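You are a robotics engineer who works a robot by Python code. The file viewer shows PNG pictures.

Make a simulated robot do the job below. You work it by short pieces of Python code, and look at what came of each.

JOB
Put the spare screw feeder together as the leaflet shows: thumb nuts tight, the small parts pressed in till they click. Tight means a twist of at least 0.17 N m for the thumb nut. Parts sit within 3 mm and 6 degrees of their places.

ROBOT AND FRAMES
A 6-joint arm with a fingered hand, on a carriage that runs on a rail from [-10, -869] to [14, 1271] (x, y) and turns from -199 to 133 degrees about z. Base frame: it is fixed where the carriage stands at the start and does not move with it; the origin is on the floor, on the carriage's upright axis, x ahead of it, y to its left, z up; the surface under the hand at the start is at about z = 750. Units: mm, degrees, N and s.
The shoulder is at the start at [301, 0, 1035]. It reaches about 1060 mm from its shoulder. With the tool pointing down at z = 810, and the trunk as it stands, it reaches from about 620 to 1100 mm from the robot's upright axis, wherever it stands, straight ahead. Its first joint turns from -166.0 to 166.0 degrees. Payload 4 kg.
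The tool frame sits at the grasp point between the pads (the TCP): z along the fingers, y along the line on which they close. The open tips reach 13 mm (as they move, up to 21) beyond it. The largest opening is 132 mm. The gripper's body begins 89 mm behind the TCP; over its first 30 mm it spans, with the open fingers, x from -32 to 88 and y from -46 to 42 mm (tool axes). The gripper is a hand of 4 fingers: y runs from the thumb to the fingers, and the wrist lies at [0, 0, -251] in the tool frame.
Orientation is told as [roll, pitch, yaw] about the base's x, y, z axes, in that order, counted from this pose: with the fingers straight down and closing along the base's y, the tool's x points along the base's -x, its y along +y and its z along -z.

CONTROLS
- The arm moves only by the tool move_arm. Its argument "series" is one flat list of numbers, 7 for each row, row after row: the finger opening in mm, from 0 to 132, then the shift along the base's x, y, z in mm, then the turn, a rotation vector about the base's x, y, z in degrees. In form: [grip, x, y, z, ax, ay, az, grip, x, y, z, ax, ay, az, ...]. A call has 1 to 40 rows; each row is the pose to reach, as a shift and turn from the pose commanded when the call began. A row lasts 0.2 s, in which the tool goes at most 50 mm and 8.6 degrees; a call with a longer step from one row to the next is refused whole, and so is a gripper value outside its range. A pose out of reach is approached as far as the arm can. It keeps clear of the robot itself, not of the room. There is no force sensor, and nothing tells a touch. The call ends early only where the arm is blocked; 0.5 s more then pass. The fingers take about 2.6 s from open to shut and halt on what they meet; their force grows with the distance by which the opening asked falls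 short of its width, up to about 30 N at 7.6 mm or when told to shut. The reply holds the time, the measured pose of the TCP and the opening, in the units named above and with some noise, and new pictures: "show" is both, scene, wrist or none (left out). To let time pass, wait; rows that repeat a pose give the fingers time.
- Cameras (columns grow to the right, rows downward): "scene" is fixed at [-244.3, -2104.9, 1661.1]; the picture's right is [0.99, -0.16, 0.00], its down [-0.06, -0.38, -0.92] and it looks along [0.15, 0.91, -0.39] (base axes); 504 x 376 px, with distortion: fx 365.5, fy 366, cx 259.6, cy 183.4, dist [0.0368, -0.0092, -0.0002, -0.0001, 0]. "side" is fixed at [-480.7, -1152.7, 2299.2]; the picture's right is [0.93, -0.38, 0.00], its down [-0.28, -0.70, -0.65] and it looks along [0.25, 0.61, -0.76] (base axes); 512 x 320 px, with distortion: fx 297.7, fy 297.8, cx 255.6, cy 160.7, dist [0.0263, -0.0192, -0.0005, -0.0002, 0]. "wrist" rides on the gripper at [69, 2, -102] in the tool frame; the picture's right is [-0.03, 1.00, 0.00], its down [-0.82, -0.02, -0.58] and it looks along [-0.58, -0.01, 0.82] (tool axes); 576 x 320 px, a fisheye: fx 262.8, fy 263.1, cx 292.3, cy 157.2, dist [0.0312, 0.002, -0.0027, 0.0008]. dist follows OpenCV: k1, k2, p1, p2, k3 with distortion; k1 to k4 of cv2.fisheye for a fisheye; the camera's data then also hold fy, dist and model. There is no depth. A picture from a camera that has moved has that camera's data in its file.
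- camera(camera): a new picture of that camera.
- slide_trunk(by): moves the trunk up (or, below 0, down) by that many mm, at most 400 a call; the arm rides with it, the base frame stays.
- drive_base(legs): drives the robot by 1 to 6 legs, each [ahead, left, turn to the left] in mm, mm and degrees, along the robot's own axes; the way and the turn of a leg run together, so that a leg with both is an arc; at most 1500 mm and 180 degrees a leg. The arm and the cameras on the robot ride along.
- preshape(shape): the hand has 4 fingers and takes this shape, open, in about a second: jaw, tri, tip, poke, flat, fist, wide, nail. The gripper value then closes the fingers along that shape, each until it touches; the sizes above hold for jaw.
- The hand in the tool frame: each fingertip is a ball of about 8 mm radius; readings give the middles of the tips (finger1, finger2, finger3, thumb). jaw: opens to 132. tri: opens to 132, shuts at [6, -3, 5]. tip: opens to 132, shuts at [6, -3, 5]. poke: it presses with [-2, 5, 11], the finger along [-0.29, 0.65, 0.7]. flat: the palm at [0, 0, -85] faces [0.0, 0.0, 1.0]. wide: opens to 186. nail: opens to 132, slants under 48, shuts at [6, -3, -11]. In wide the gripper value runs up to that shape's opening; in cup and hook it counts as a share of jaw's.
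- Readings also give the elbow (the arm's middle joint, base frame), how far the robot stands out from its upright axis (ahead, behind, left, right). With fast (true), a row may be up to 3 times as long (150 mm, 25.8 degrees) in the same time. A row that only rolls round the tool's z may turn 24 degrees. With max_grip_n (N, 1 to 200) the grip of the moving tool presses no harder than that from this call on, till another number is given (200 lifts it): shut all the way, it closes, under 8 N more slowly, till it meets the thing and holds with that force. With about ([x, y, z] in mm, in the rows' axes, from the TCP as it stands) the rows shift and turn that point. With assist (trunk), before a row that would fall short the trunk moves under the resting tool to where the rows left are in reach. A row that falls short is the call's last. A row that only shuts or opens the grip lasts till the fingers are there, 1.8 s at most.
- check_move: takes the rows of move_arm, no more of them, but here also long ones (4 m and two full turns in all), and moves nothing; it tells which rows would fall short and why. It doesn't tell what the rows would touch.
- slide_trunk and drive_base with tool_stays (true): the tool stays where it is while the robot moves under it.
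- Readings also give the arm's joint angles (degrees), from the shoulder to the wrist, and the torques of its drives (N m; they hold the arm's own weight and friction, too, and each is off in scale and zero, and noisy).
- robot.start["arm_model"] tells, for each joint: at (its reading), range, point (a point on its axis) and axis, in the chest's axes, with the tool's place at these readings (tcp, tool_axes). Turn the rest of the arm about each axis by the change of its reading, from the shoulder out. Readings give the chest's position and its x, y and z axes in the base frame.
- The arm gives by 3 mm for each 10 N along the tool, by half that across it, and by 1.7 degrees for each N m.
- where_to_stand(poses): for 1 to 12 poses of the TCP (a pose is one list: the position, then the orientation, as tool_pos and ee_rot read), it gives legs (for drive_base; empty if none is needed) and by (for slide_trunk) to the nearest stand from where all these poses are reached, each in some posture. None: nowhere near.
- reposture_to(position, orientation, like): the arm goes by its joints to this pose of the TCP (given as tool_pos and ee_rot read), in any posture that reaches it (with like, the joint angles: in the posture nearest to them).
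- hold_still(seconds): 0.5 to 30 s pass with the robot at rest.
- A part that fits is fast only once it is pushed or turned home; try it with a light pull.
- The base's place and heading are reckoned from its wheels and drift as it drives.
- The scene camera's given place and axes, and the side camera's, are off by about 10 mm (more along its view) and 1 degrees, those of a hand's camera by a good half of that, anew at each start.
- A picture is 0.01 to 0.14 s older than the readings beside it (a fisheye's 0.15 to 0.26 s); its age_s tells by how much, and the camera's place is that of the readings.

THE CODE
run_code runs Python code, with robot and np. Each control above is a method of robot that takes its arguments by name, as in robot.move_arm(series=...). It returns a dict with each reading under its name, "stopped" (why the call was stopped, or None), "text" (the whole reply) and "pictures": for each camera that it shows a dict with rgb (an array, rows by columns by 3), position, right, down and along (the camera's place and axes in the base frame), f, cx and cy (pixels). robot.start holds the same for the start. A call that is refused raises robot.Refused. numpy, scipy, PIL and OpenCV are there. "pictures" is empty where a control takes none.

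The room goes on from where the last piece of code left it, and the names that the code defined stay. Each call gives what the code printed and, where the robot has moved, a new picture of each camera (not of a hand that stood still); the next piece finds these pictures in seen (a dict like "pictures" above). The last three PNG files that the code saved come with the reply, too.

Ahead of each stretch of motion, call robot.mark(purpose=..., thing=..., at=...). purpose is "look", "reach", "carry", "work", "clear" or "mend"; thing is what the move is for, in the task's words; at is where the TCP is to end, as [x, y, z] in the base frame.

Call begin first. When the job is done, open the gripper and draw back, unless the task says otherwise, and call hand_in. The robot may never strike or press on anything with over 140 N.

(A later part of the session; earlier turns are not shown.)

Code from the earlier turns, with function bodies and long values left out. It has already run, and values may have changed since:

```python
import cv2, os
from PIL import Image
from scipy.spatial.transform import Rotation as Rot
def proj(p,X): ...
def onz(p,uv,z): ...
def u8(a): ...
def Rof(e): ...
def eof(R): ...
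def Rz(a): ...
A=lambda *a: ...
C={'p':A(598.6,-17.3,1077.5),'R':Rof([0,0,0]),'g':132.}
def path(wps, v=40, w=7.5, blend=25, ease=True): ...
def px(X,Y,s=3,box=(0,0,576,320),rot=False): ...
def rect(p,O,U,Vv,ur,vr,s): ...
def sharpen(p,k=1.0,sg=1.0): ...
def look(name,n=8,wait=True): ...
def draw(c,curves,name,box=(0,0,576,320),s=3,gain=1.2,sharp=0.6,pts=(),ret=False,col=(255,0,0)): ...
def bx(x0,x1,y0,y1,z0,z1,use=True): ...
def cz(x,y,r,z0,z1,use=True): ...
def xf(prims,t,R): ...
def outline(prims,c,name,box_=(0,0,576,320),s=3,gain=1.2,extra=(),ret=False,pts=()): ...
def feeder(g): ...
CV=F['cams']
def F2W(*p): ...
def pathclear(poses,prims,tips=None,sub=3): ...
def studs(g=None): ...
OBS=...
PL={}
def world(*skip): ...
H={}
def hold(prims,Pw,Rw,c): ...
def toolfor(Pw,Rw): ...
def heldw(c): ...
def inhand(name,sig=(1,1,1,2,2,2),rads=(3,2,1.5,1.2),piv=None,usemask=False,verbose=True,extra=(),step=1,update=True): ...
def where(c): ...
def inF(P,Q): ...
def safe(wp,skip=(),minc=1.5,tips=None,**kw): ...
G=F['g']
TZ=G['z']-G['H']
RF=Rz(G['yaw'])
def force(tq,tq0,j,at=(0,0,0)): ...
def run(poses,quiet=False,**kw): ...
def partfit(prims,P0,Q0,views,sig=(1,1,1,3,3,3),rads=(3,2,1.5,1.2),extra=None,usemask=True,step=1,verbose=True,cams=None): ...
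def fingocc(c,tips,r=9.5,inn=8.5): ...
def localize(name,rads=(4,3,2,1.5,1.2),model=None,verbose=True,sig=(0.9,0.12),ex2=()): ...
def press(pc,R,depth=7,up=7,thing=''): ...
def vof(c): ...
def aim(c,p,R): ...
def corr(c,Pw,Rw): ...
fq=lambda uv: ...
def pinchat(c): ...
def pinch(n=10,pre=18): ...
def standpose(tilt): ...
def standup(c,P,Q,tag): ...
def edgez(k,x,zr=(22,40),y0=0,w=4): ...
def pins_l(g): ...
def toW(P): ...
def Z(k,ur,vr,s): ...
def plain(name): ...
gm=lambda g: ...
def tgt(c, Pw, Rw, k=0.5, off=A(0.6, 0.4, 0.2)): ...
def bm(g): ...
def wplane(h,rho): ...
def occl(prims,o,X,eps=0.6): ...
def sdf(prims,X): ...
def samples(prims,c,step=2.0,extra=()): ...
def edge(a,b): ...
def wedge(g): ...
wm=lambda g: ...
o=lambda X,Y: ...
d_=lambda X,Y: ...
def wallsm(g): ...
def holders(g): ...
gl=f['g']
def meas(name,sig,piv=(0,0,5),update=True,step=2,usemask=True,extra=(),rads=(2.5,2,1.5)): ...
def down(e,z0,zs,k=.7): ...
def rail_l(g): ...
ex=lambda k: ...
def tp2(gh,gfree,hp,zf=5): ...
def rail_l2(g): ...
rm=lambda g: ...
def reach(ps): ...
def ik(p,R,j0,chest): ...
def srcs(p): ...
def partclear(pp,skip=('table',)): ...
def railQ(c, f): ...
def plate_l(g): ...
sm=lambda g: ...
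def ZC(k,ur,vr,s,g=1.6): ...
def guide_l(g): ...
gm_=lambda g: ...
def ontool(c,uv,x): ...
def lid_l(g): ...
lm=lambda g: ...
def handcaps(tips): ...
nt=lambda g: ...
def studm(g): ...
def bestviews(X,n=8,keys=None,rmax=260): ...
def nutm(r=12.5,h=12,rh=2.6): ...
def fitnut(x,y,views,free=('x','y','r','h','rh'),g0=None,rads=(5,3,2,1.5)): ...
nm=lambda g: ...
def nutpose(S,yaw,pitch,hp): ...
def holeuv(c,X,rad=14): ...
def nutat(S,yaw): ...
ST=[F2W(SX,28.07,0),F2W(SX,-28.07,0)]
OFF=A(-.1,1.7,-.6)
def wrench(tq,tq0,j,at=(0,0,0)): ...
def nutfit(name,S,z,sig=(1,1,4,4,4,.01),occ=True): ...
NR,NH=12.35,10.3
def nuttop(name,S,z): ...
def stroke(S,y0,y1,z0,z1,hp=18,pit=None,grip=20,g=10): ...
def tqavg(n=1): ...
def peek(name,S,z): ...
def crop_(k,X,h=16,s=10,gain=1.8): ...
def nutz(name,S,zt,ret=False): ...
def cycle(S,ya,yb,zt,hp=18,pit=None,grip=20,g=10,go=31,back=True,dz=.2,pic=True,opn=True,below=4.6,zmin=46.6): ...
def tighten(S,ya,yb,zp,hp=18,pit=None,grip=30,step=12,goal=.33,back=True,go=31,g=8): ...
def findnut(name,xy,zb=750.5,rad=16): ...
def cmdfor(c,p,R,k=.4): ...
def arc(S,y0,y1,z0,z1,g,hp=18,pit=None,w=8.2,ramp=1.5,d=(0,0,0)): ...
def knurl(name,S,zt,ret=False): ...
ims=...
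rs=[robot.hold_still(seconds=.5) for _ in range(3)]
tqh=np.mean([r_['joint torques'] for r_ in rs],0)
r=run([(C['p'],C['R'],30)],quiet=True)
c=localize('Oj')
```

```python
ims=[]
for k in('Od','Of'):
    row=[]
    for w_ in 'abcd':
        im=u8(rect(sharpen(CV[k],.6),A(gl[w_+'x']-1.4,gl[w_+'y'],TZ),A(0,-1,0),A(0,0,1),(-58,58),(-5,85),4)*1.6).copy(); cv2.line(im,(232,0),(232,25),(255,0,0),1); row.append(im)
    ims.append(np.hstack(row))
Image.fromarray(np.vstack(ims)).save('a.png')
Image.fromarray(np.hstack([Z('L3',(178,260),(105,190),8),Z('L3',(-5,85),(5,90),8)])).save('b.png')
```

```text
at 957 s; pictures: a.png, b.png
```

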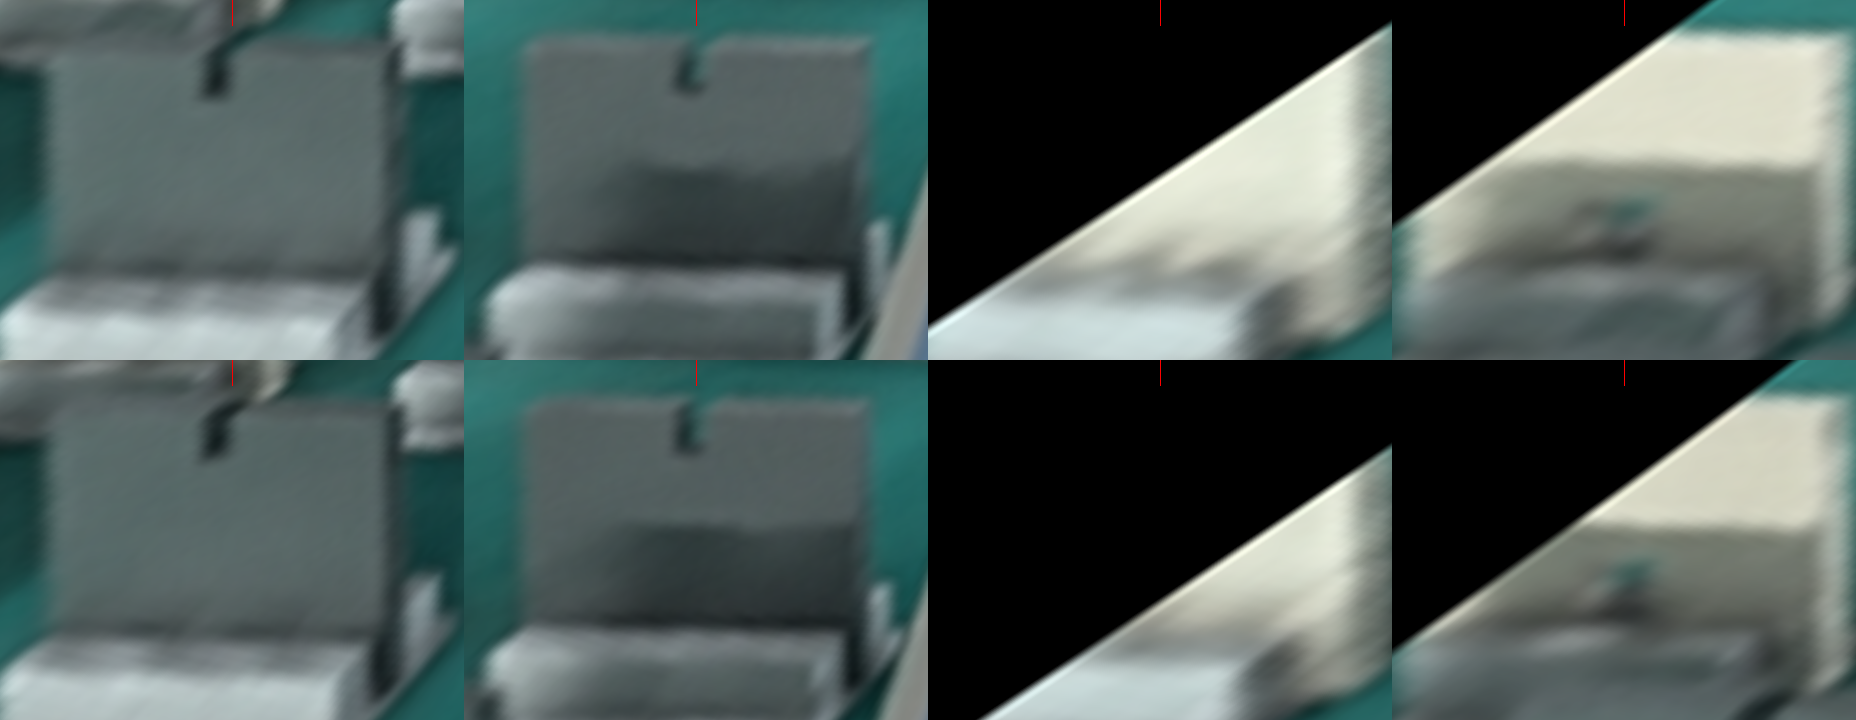

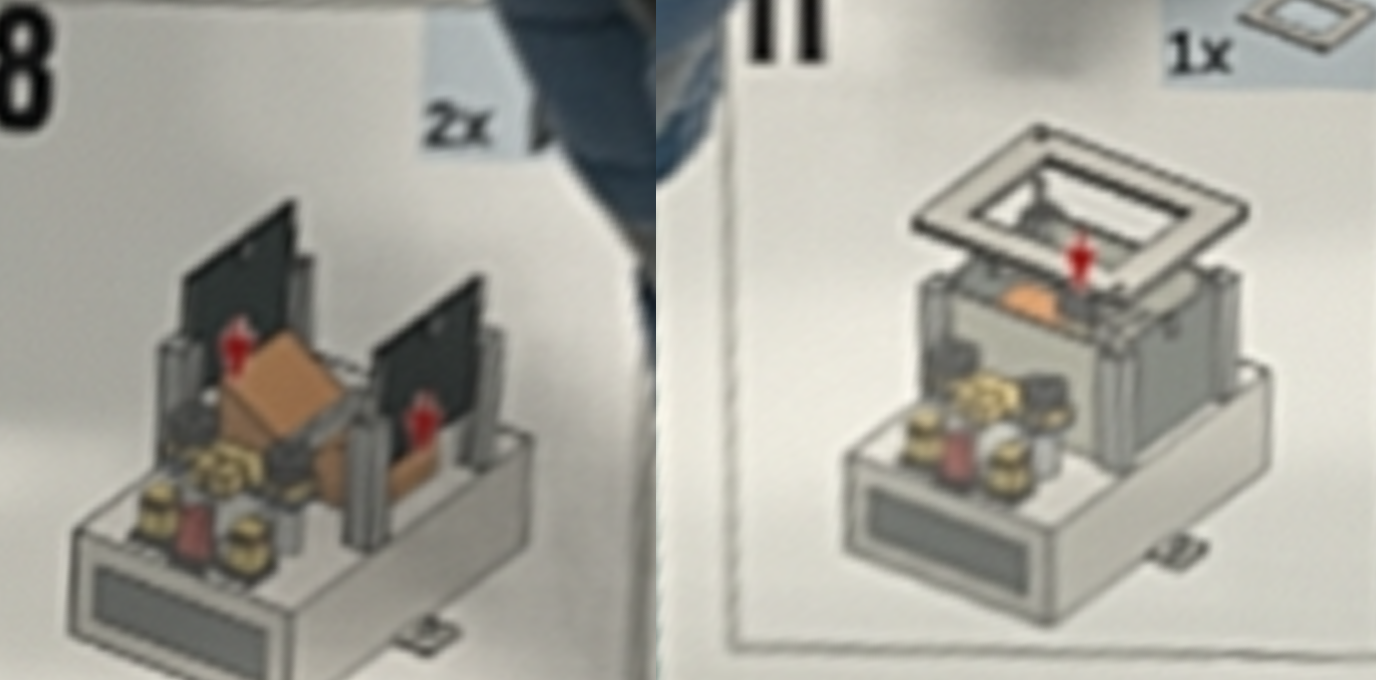

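```python
Rg=Rof([0,0,-90]); pg=A(777.5,-61,824.2-12+5); p0=C['p']
wp=[(p0+A(0,0,22),None,None),(p0+A(0,6,62),Rof([0,16,-86]),None),(A(745,-170,925),Rof([0,5,-89]),24),(pg+A(-3,-8,70),Rg,24),(pg+A(0,0,32)-OFF,Rg,24)]
robot.mark(purpose='reach',thing='dark side wall',at=list(pg))
r=safe(wp,skip=('nutB','guide'),v=42,minc=1)
v,c=plain('Pa'); TQ=v['tq']
def wallp(L=84,T=3,Hh=70,nw=7,nd=12):
    P=[bx(-L/2,L/2,-T/2,T/2,0,Hh-nd,False)]
    P+=[bx(-L/2,-nw/2,-T/2,T/2,Hh-nd,Hh,False),bx(nw/2,L/2,-T/2,T/2,Hh-nd,Hh,False)]
    for s in(-1,1):
        y=s*T/2
        P+=[edge((-L/2,y,Hh),(-nw/2,y,Hh)),edge((nw/2,y,Hh),(L/2,y,Hh)),edge((-L/2,y,0),(L/2,y,0))]+[edge((x,y,0),(x,y,Hh)) for x in(-L/2,L/2)]
    P+=[edge((x,-T/2,z),(x,T/2,z)) for x in(-L/2,L/2) for z in(0,Hh)]+[edge((x,-T/2,Hh),(x,T/2,Hh)) for x in(-nw/2,nw/2)]
    return P
WD=wallp(); Pw=A(777.5,-61,753.9); Qw=Rz(90)
outline(xf(WD,Pw,Qw),c,'a.png',s=3,gain=1.5)
```

```text
clear (np.float64(6.3), 'row', 0, 'of', 11, 'prim', array([ 722., -348.,  845.]), 'hand', array([-18.,  41., -17.]))
t 960.0 pos [779.5, -60.6, 848.6] rot [0.2, -0.3, -90.0] grip 25.2 stop None | cmd [777.6 -62.7 849.8] [  0.   0. -90.]
at 960 s; pictures: scene, wrist, side, a.png
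```

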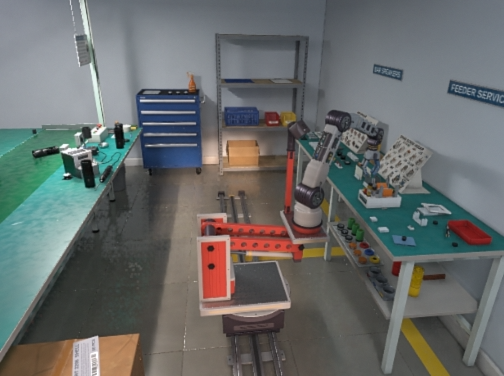

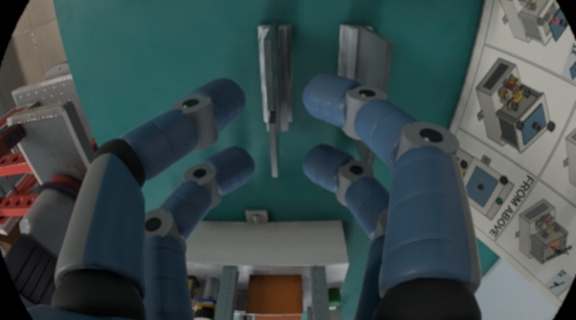

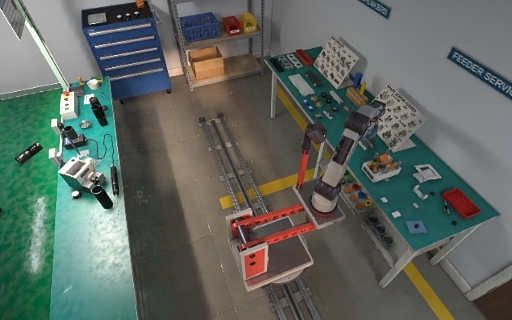

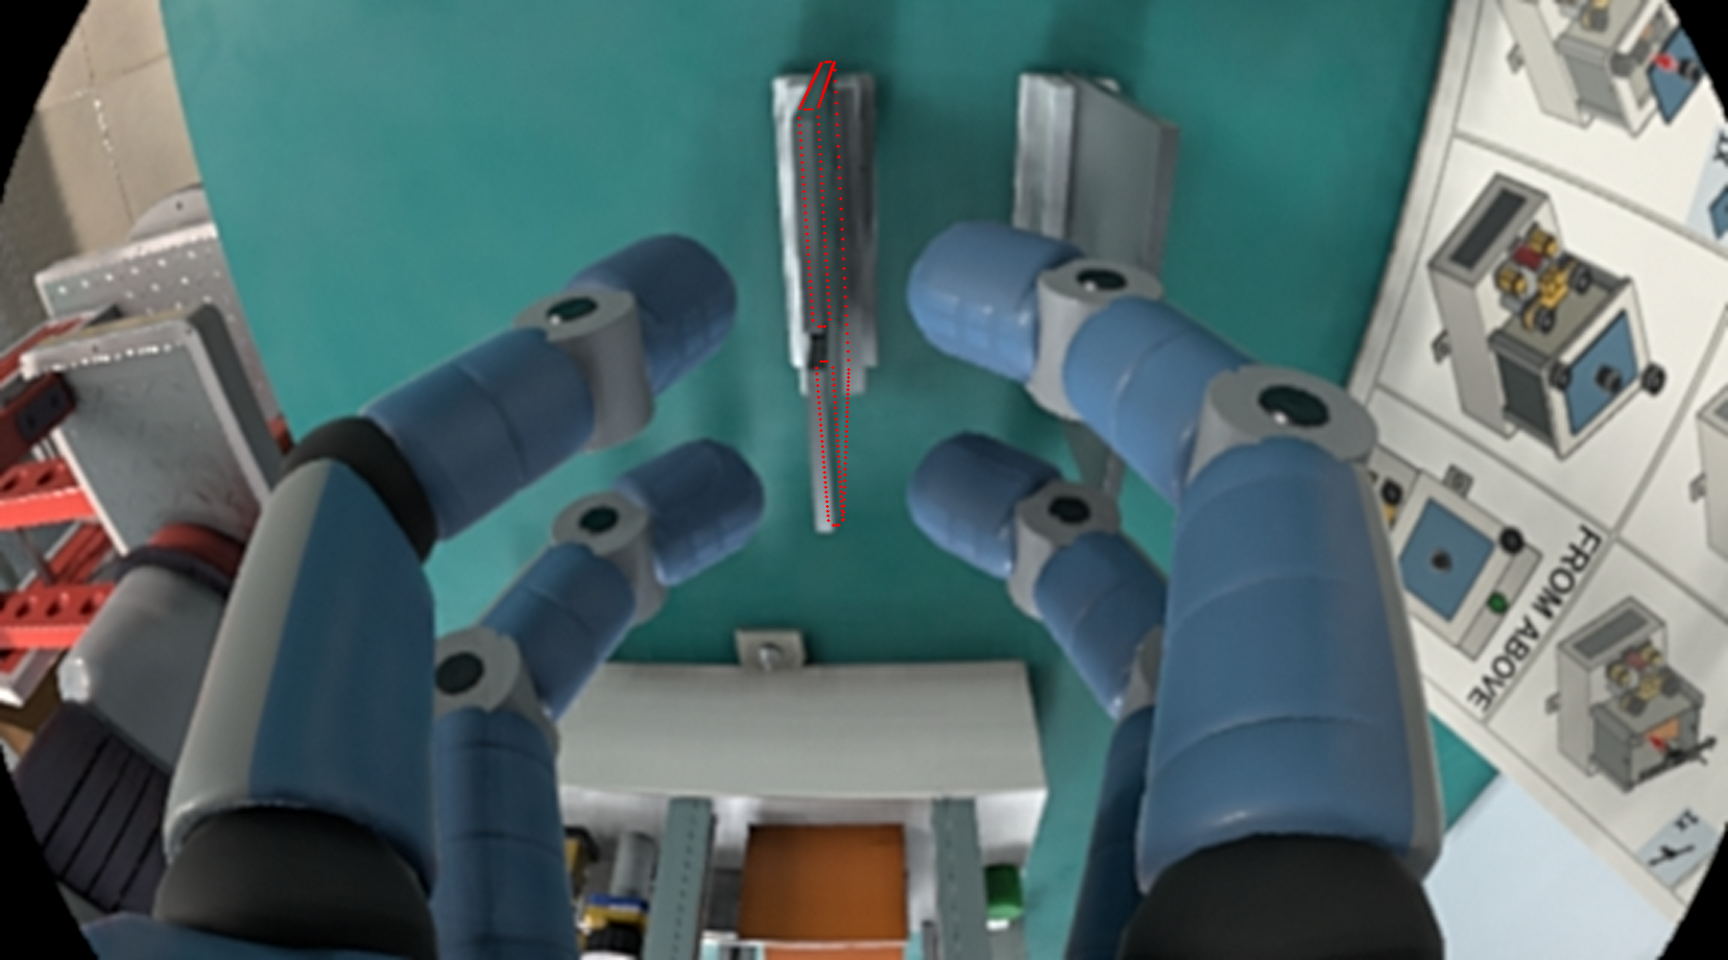

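```python
b=(245,15,305,185)
for uv in((805,122),(823,531),(817,332),(819,368)): print(onz(c,px(*uv),823.9))
P0=A(776.3,-63.3,753.9); Q0=Rz(89.2)
P1,Q1=partfit(WD,P0,Q0,['Pa'],sig=(1.5,1.5,.7,.3,2,1),usemask=False,extra=fingocc(c,v['tips'])+OBS['holders']); print(P1,Rot.from_matrix(Q1@Rz(-90)).as_rotvec(degrees=True))
Image.fromarray(np.hstack([draw(c,[],'',b,8,1.8,ret=True),outline(xf(WD,P1,Q1),c,'',b,8,1.8,ret=True),draw(c,[],'',(330,15,400,185),8,1.8,ret=True)])).save('a.png')
```

```text
[776.92 -21.11 823.9 ]
[ 774.74 -104.65  823.9 ]
[776.65 -58.63 823.9 ]
[776.54 -65.94 823.9 ]
tx=-0.12(0.25) ty=0.71(0.42) tz=0.20(0.51) ax=0.00(0.27) ay=-0.45(0.20) az=0.22(0.13)
   Pa 229 med 0.3 
[776.18 -62.59 754.1 ] [ 0.   -0.45 -0.58]
at 960 s; pictures: a.png
```

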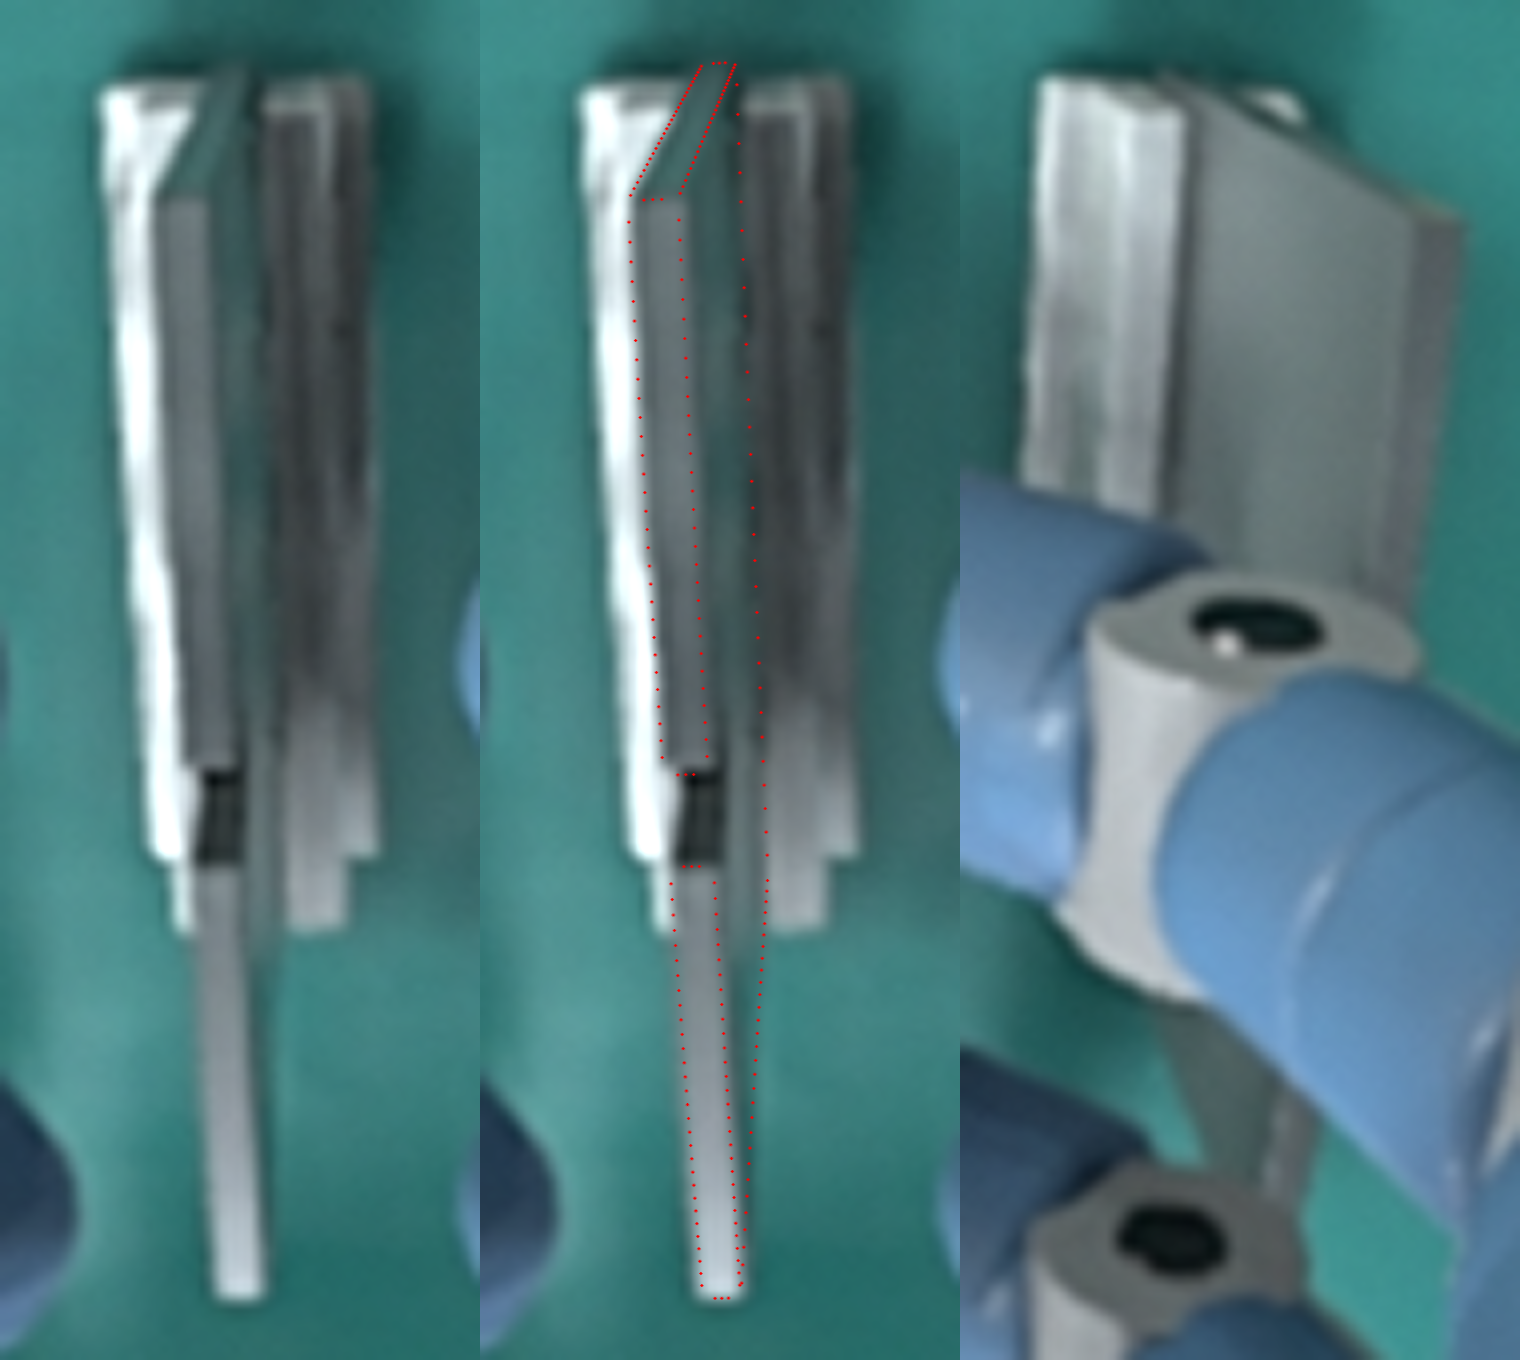

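```python
FL=np.diag([1.,-1,-1])
Rg=Q1@FL; pg=P1+Q1@A(0,0,70-14+5); p,R=cmdfor(c,pg,Rg,k=.25)
r=run(path([(p+A(0,0,14),R,20),(p,R,16)],v=14),quiet=True)
v,c=plain('Pb'); P2,Q2=partfit(WD,P1,Q1,['Pb'],sig=(1,1,.7,.3,1,1),usemask=False,extra=fingocc(c,v['tips'])+OBS['holders'])
e=(c['tp']+c['tR']@A(0,0,5)-P2)@Q2; print('pinch in wall',e,Rot.from_matrix(Q2.T@c['tR']@FL).as_rotvec(degrees=True))
p=C['p']-Q2@A(0,e[1]*.7,0) if abs(e[1])>.8 else C['p']
r=run([(p,C['R'],8),(p,C['R'],0)],max_grip_n=20)
v,c=plain('Pc'); print(v['tips'],force(v['tq'],TQ,v['j']))
OBS.pop('dA'); hold(WD,P2,Q2,c)
P1,Q1=inhand('Pc',sig=(.7,1.5,.7,2,.4,1.5),piv=(0,0,5),extra=fingocc(c,v['tips'])+OBS['holders'],usemask=False)
print(H['t'],Rot.from_matrix(H['R']@FL).as_rotvec(degrees=True))
b=(235,10,315,230)
Image.fromarray(np.hstack([draw(c,[],'',b,6,1.8,ret=True),outline(heldw(c),c,'',b,6,1.8,ret=True)])).save('a.png')
```

```text
tx=-0.51(0.24) ty=0.37(0.43) tz=0.16(0.48) ax=0.06(0.26) ay=0.11(0.19) az=-0.16(0.12)
   Pb 217 med 0.5 
pinch in wall [-0.93 -0.12 54.27] [0.08 0.12 0.11]
t 963.8 pos [774.5, -63.0, 813.3] rot [0.2, -0.1, -90.7] grip 9.5 stop None | cmd [775.4 -64.1 815.7] [  0.2   0.1 -90.5]
[[17.6, 5.3, 2.2], [-19.1, 6.7, 2.7], [-17.5, -7.1, 3.3], [18.1, -8.0, 4.2]] [-0.18  0.08 -0.36]
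tx=0.09(0.29) ty=-0.12(0.09) tz=-0.64(0.40) ax=0.10(0.20) ay=-0.01(0.31) az=-0.55(0.12)
   Pc 192 med 0.45 
[ 1.09 -0.25 58.5 ] [-0.01  0.1  -0.44]
at 964 s; pictures: scene, wrist, side, a.png
```

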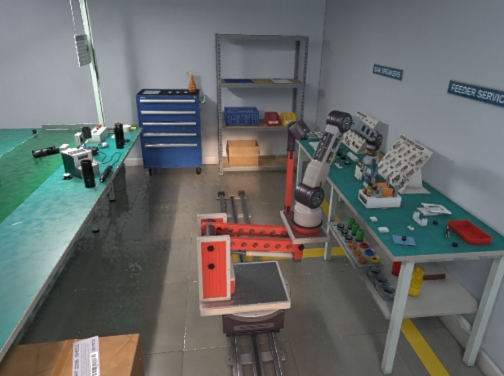

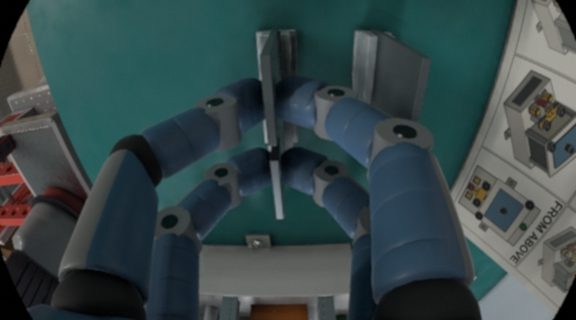

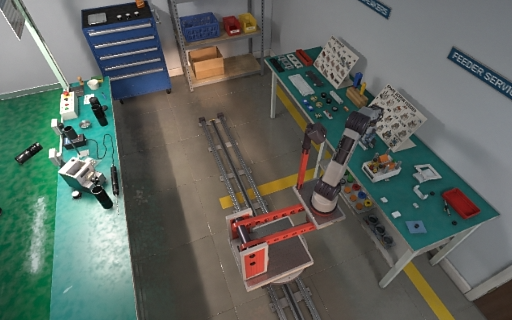

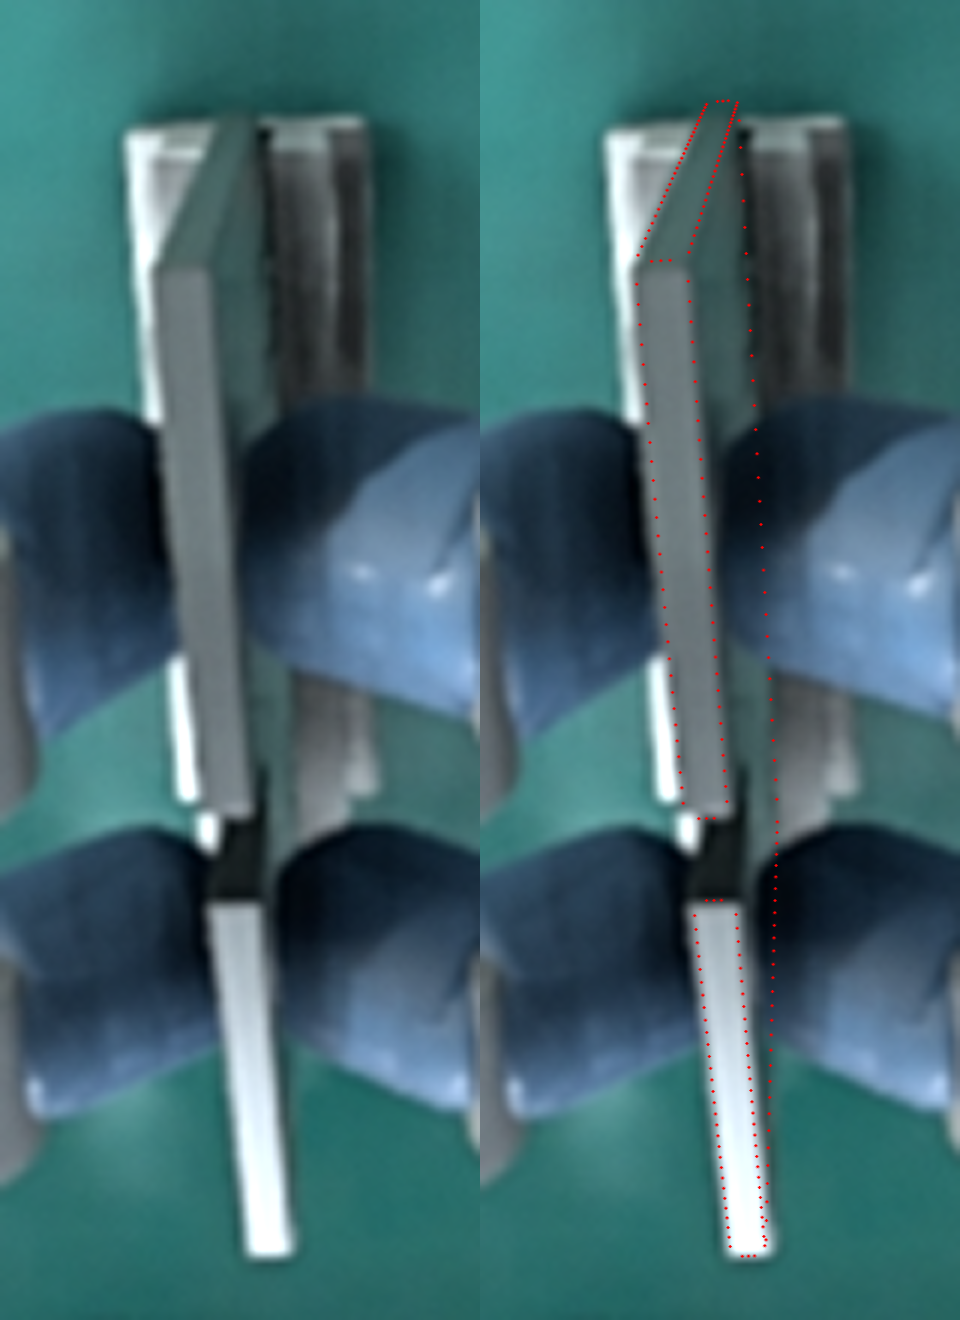

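```python
TW=[[18,6.5,3],[-18,6.5,3],[-18,-7,3],[18,-7,3]]
XS=(G['px0']+G['px1'])/2; YS=G['py']-(G['pl']+G['pc'])/2; print(XS,YS)
Qs=RF@Rz(180); pw,Rw=toolfor(F2W(XS,YS,76),Qs); print(pw,eof(Rw)); p0=C['p']; Ra=C['R']
wp=[(p0+A(0,0,32),None,None),(p0+A(0,-8,85),Rz(10)@Ra,None),(A(768,-150,965),Rz(-32)@Rw,None),(pw+A(0,8,26),Rw,None),(pw-OFF,Rw,None)]
robot.mark(purpose='carry',thing='dark side wall',at=list(pw-A(0,0,76)))
ps=path(wp,v=35,blend=14); print(partclear(ps,('table','holders')),pathclear(ps,world(),TW))
r=run(ps)
v=look('Pd'); TQ=v['tq']; c=localize('Pd')
P1,Q1=inhand('Pd',sig=(.7,.7,.7,1,.5,1),piv=(0,0,5),extra=fingocc(c,v['tips']),usemask=False,update=False)
print(inF(P1,Q1), inF(*where(c)))
outline(xf(WD,P1,Q1)+feeder(G)+studs(),c,'a.png',s=3)
b=(235,10,315,230)
Image.fromarray(np.hstack([draw(c,[],'',b,6,1.5,ret=True),outline(xf(WD,P1,Q1)+feeder(G),c,'',b,6,1.5,ret=True)])).save('b.png')
```

```text
118.20505042886994 55.047876429109735
[ 764.32 -242.6   944.59] [-0.01 -0.1  -1.27]
[55, 56, 54, 56, 61, 68, 78, 78, 71, 63, 49, 36, 23, 15, 3, 4] (np.float64(23.6), 'row', 0, 'of', 16, 'prim', array([837., -63., 789.]), 'hand', array([ 18.,  29., -19.]))
t 967.9 pos [764.2, -242.3, 944.5] rot [0.0, 0.0, -1.8] grip 8.7 stop None | cmd [ 764.4 -244.3  945.2] [-0.  -0.1 -1.3]
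Pd tool-cmd [ 0.82  1.27 -0.83] [ 0.03  0.15 -0.55] tool-mean [ 0.29 -0.36 -0.15] [-0.05 -0.   -0.11]
tx=-0.42(0.27) ty=0.05(0.09) tz=0.14(0.51) ax=-0.81(0.14) ay=0.16(0.38) az=-0.07(0.14)
   Pd 145 med 0.32 
(array([119.26,  55.46,  75.64]), array([ -0.83,  -0.29, 179.52])) (array([118.98,  54.67,  75.78]), array([ -0.02,  -0.15, 179.45]))
at 968 s; pictures: scene, wrist, side, a.png, b.png
```

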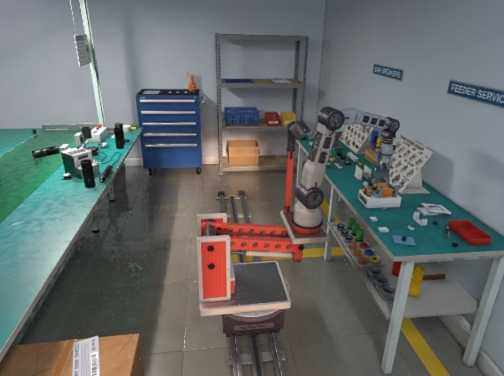

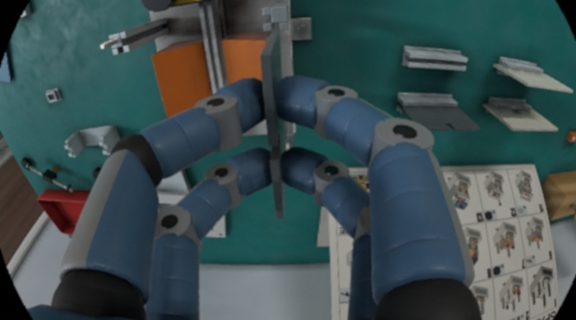

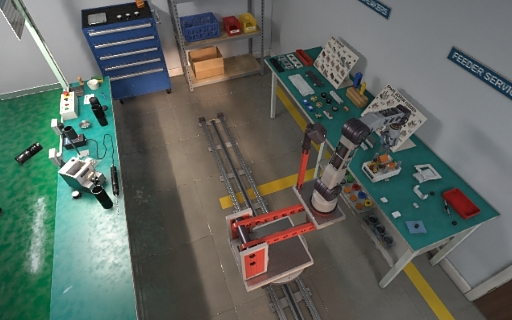

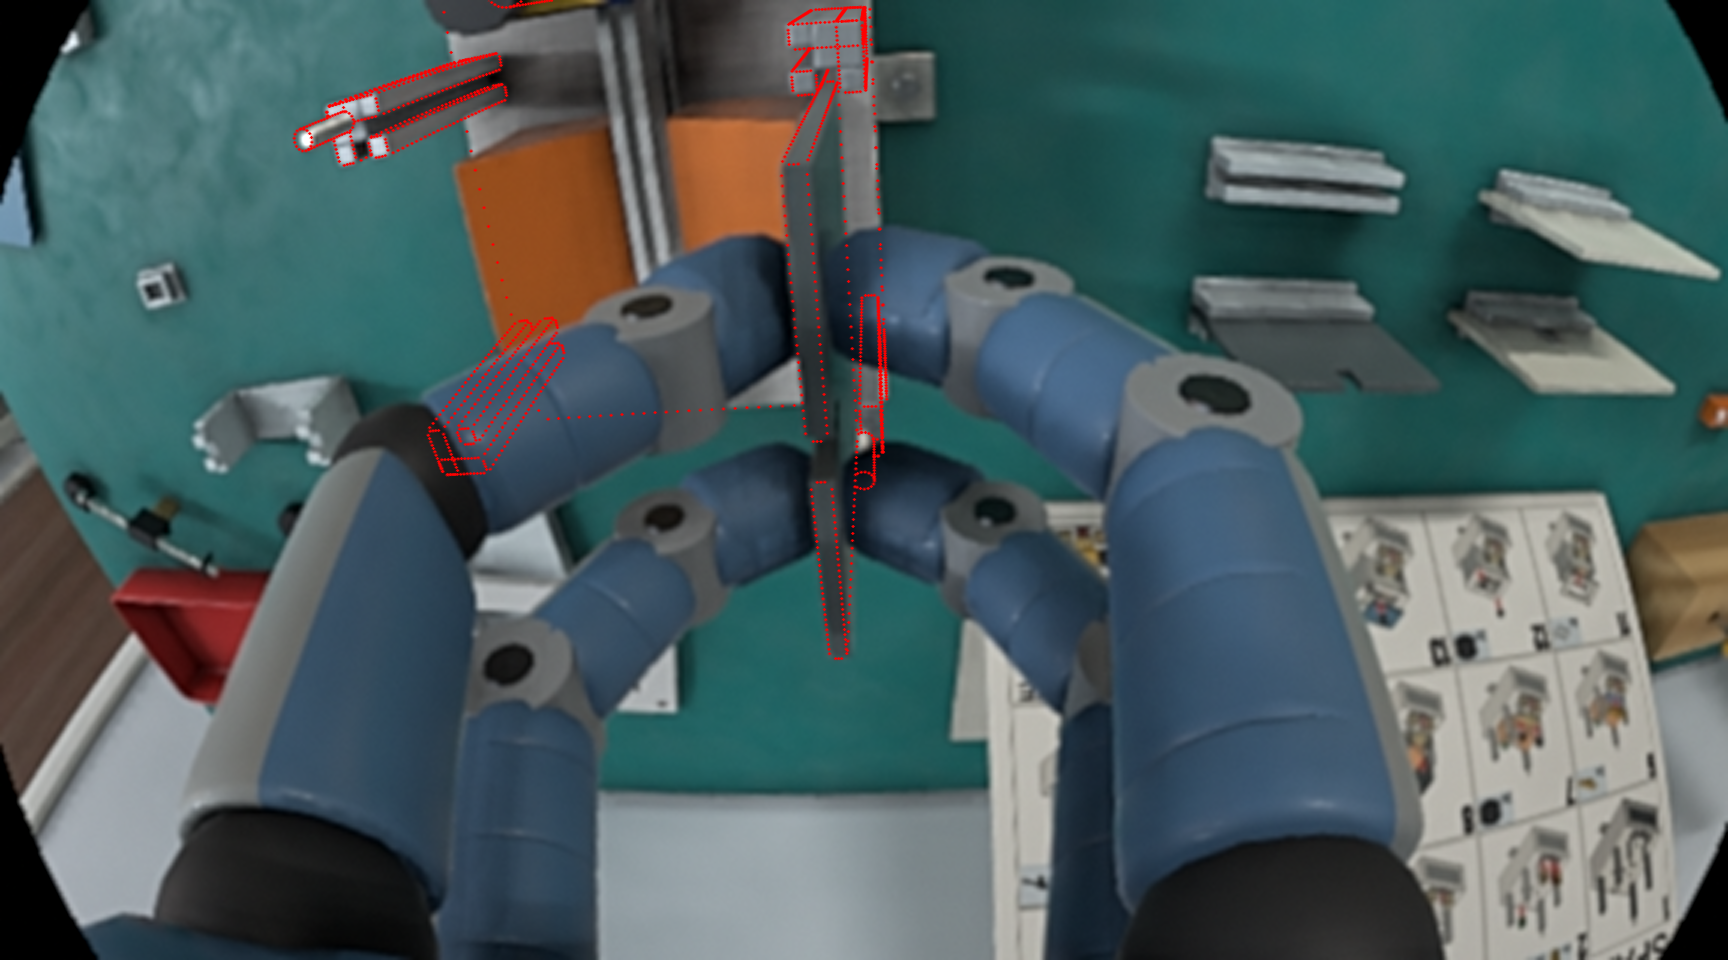

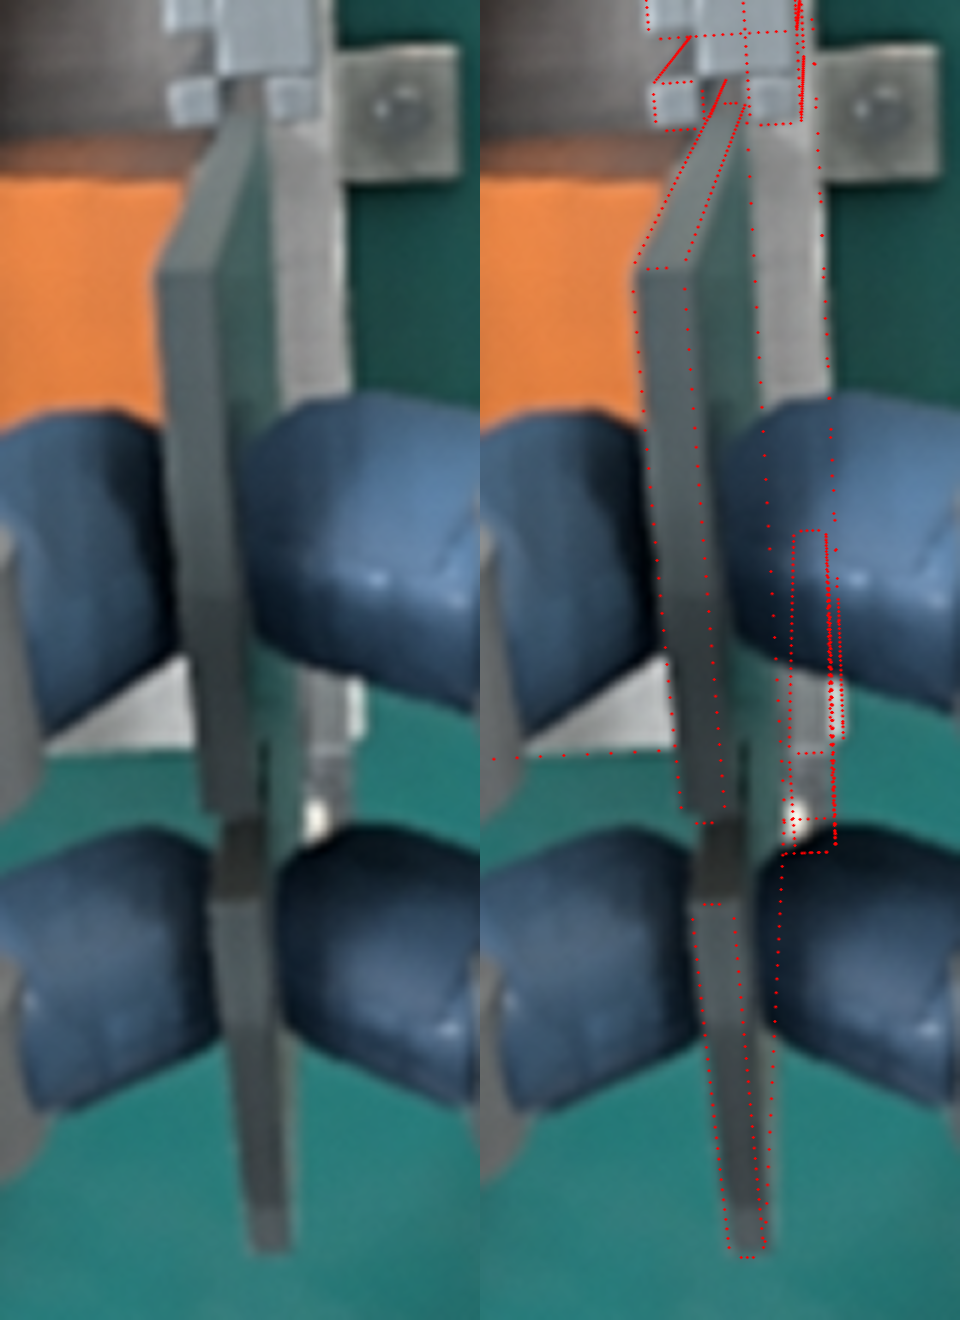

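```python
WD=wallp(83.4); H['prims']=WD
P1,Q1=inhand('Pd',sig=(.7,.7,.7,1,.5,1),piv=(0,0,5),extra=fingocc(c,v['tips']),usemask=False,update=True); print(inF(P1,Q1))
p,R=cmdfor(c,*toolfor(F2W(XS,YS,67),Qs),k=.35); print(p-C['p'])
r=run([(p+A(0,0,z),R,0) for z in(7,4.5,2,0)],quiet=True)
v,c,f=meas('Pe',(.7,.7,.7,1,.5,1),piv=(0,0,5),update=False,step=1,usemask=False,extra=fingocc(c,v['tips'])+feeder(G))
b=(245,0,305,70)
Image.fromarray(np.hstack([draw(c,[],'',b,12,1.5,ret=True),outline(heldw(c)+feeder(G),c,'',b,12,1.5,ret=True)])).save('b.png')
```

```text
tx=-0.21(0.26) ty=0.05(0.08) tz=0.05(0.45) ax=-0.80(0.14) ay=0.11(0.35) az=-0.09(0.13)
   Pd 149 med 0.23 
(array([119.1 ,  55.46,  75.73]), array([ -0.82,  -0.25, 179.55]))
[-0.54  0.18 -8.87]
Pe tool-cmd [0.9  1.84 1.06] [ 0.28 -0.31 -0.55] tool-mean [0.52 0.21 0.23] [-0.07 -0.   -0.09]
tx=0.25(0.26) ty=0.00(0.09) tz=-0.12(0.49) ax=0.07(0.15) ay=-0.15(0.37) az=0.20(0.14)
   Pe 152 med 0.64 
  part in F (array([119.24,  55.54,  68.85]), array([ -0.18,   0.6 , 179.8 ])) force [-1.4  -0.03  4.51]
at 970 s; pictures: scene, wrist, side, b.png
```

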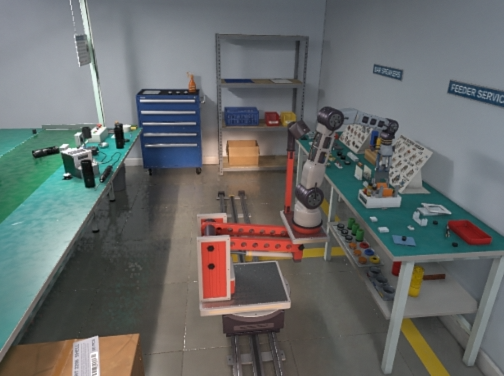

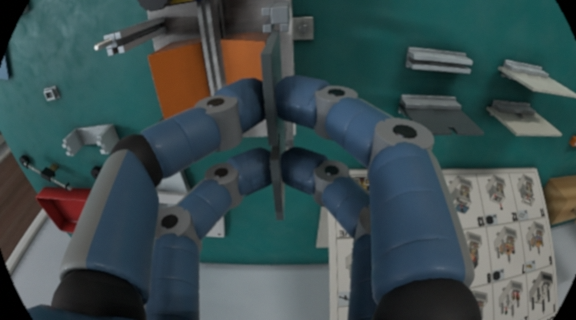

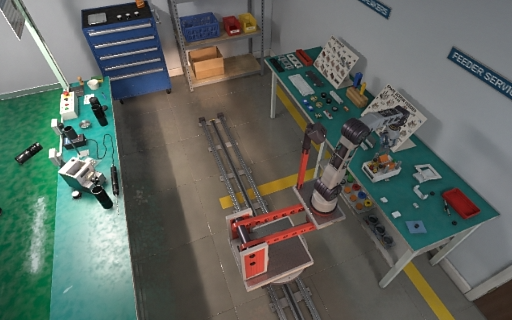

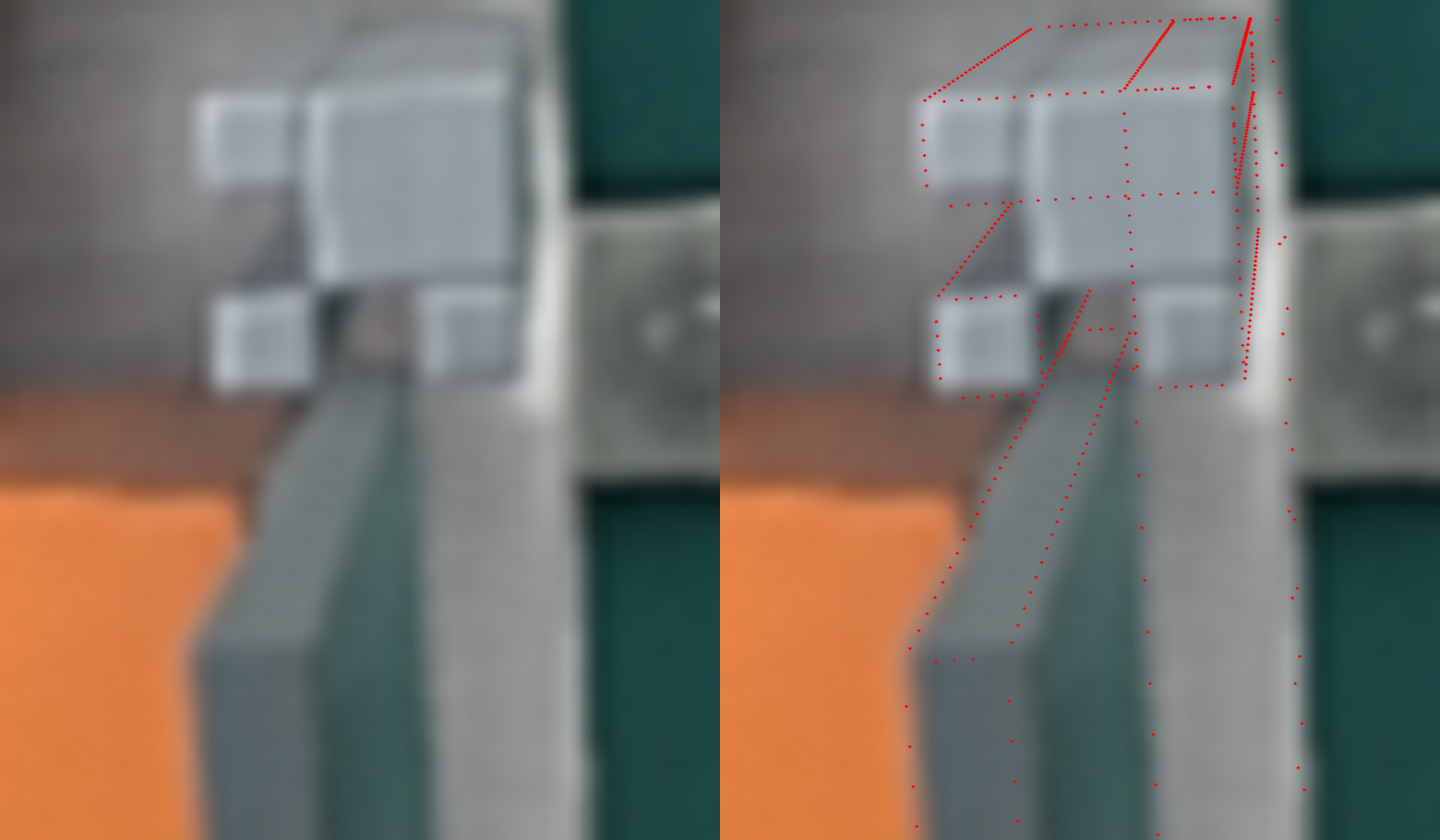

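```python
def wallprof(name,Pw,Qw,L=84,Hh=70):
    # strip along the wall's centre line in the picture: near end bottom->top, then along the top edge
    c=CV[name]; s=np.arange(-12,Hh+L+8,.1); Y=np.arange(-5,5,.1)
    def pt(s,y): 
        x=np.where(s<Hh,L/2,L/2-(s-Hh)); z=np.where(s<Hh,s,Hh); x=np.where(s<0,L/2-s*.3,x); z=np.where(s<0,0,z); return np.stack([x,y+0*s,z],-1)
    X=Pw+pt(s[None,:],Y[:,None])@Qw.T; m=proj(c,X).astype(np.float32)
    im=u8(cv2.remap(sharpen(c,.6)['rgb'].astype(np.float32),m[...,0],m[...,1],cv2.INTER_CUBIC)*1.7).copy()
    for q in(0,Hh,Hh+L/2-3.5,Hh+L/2+3.5,Hh+L): 
        i=int((q+12)*10); cv2.line(im,(i,0),(i,22),(255,0,0),1); cv2.line(im,(i,78),(i,99),(255,0,0),1)
    return im
def cornerrows(name,box_=(255,15,300,230),s=8): return draw(CV[name],[],'',box_,s,1.7,ret=True)
ims=[]
for k in('Pa','Pb','Pc','Pd','Pe'):
    cc=CV[k]; row=[]
    for (v0,v1) in ((15,60),(100,170) if k=='Pa' else (135,170),(165,185) if k=='Pa' else (208,228)):
        im=draw(cc,[],'',(256,v0,292,v1),10,1.8,ret=True)
        for r_ in range((v0+4)//5*5,v1,5): cv2.line(im,(0,int((r_-v0+.5)*10)),(20,int((r_-v0+.5)*10)),(255,255,0),1); cv2.putText(im,str(r_),(22,int((r_-v0+.5)*10)+4),0,.4,(255,255,0),1)
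        row.append(im)
    im=np.vstack(row); ims.append(np.pad(im,((0,1400-im.shape[0]),(0,0),(0,0))))
Image.fromarray(np.hstack(ims)).save('a.png')
```

```text
at 970 s; pictures: a.png
```

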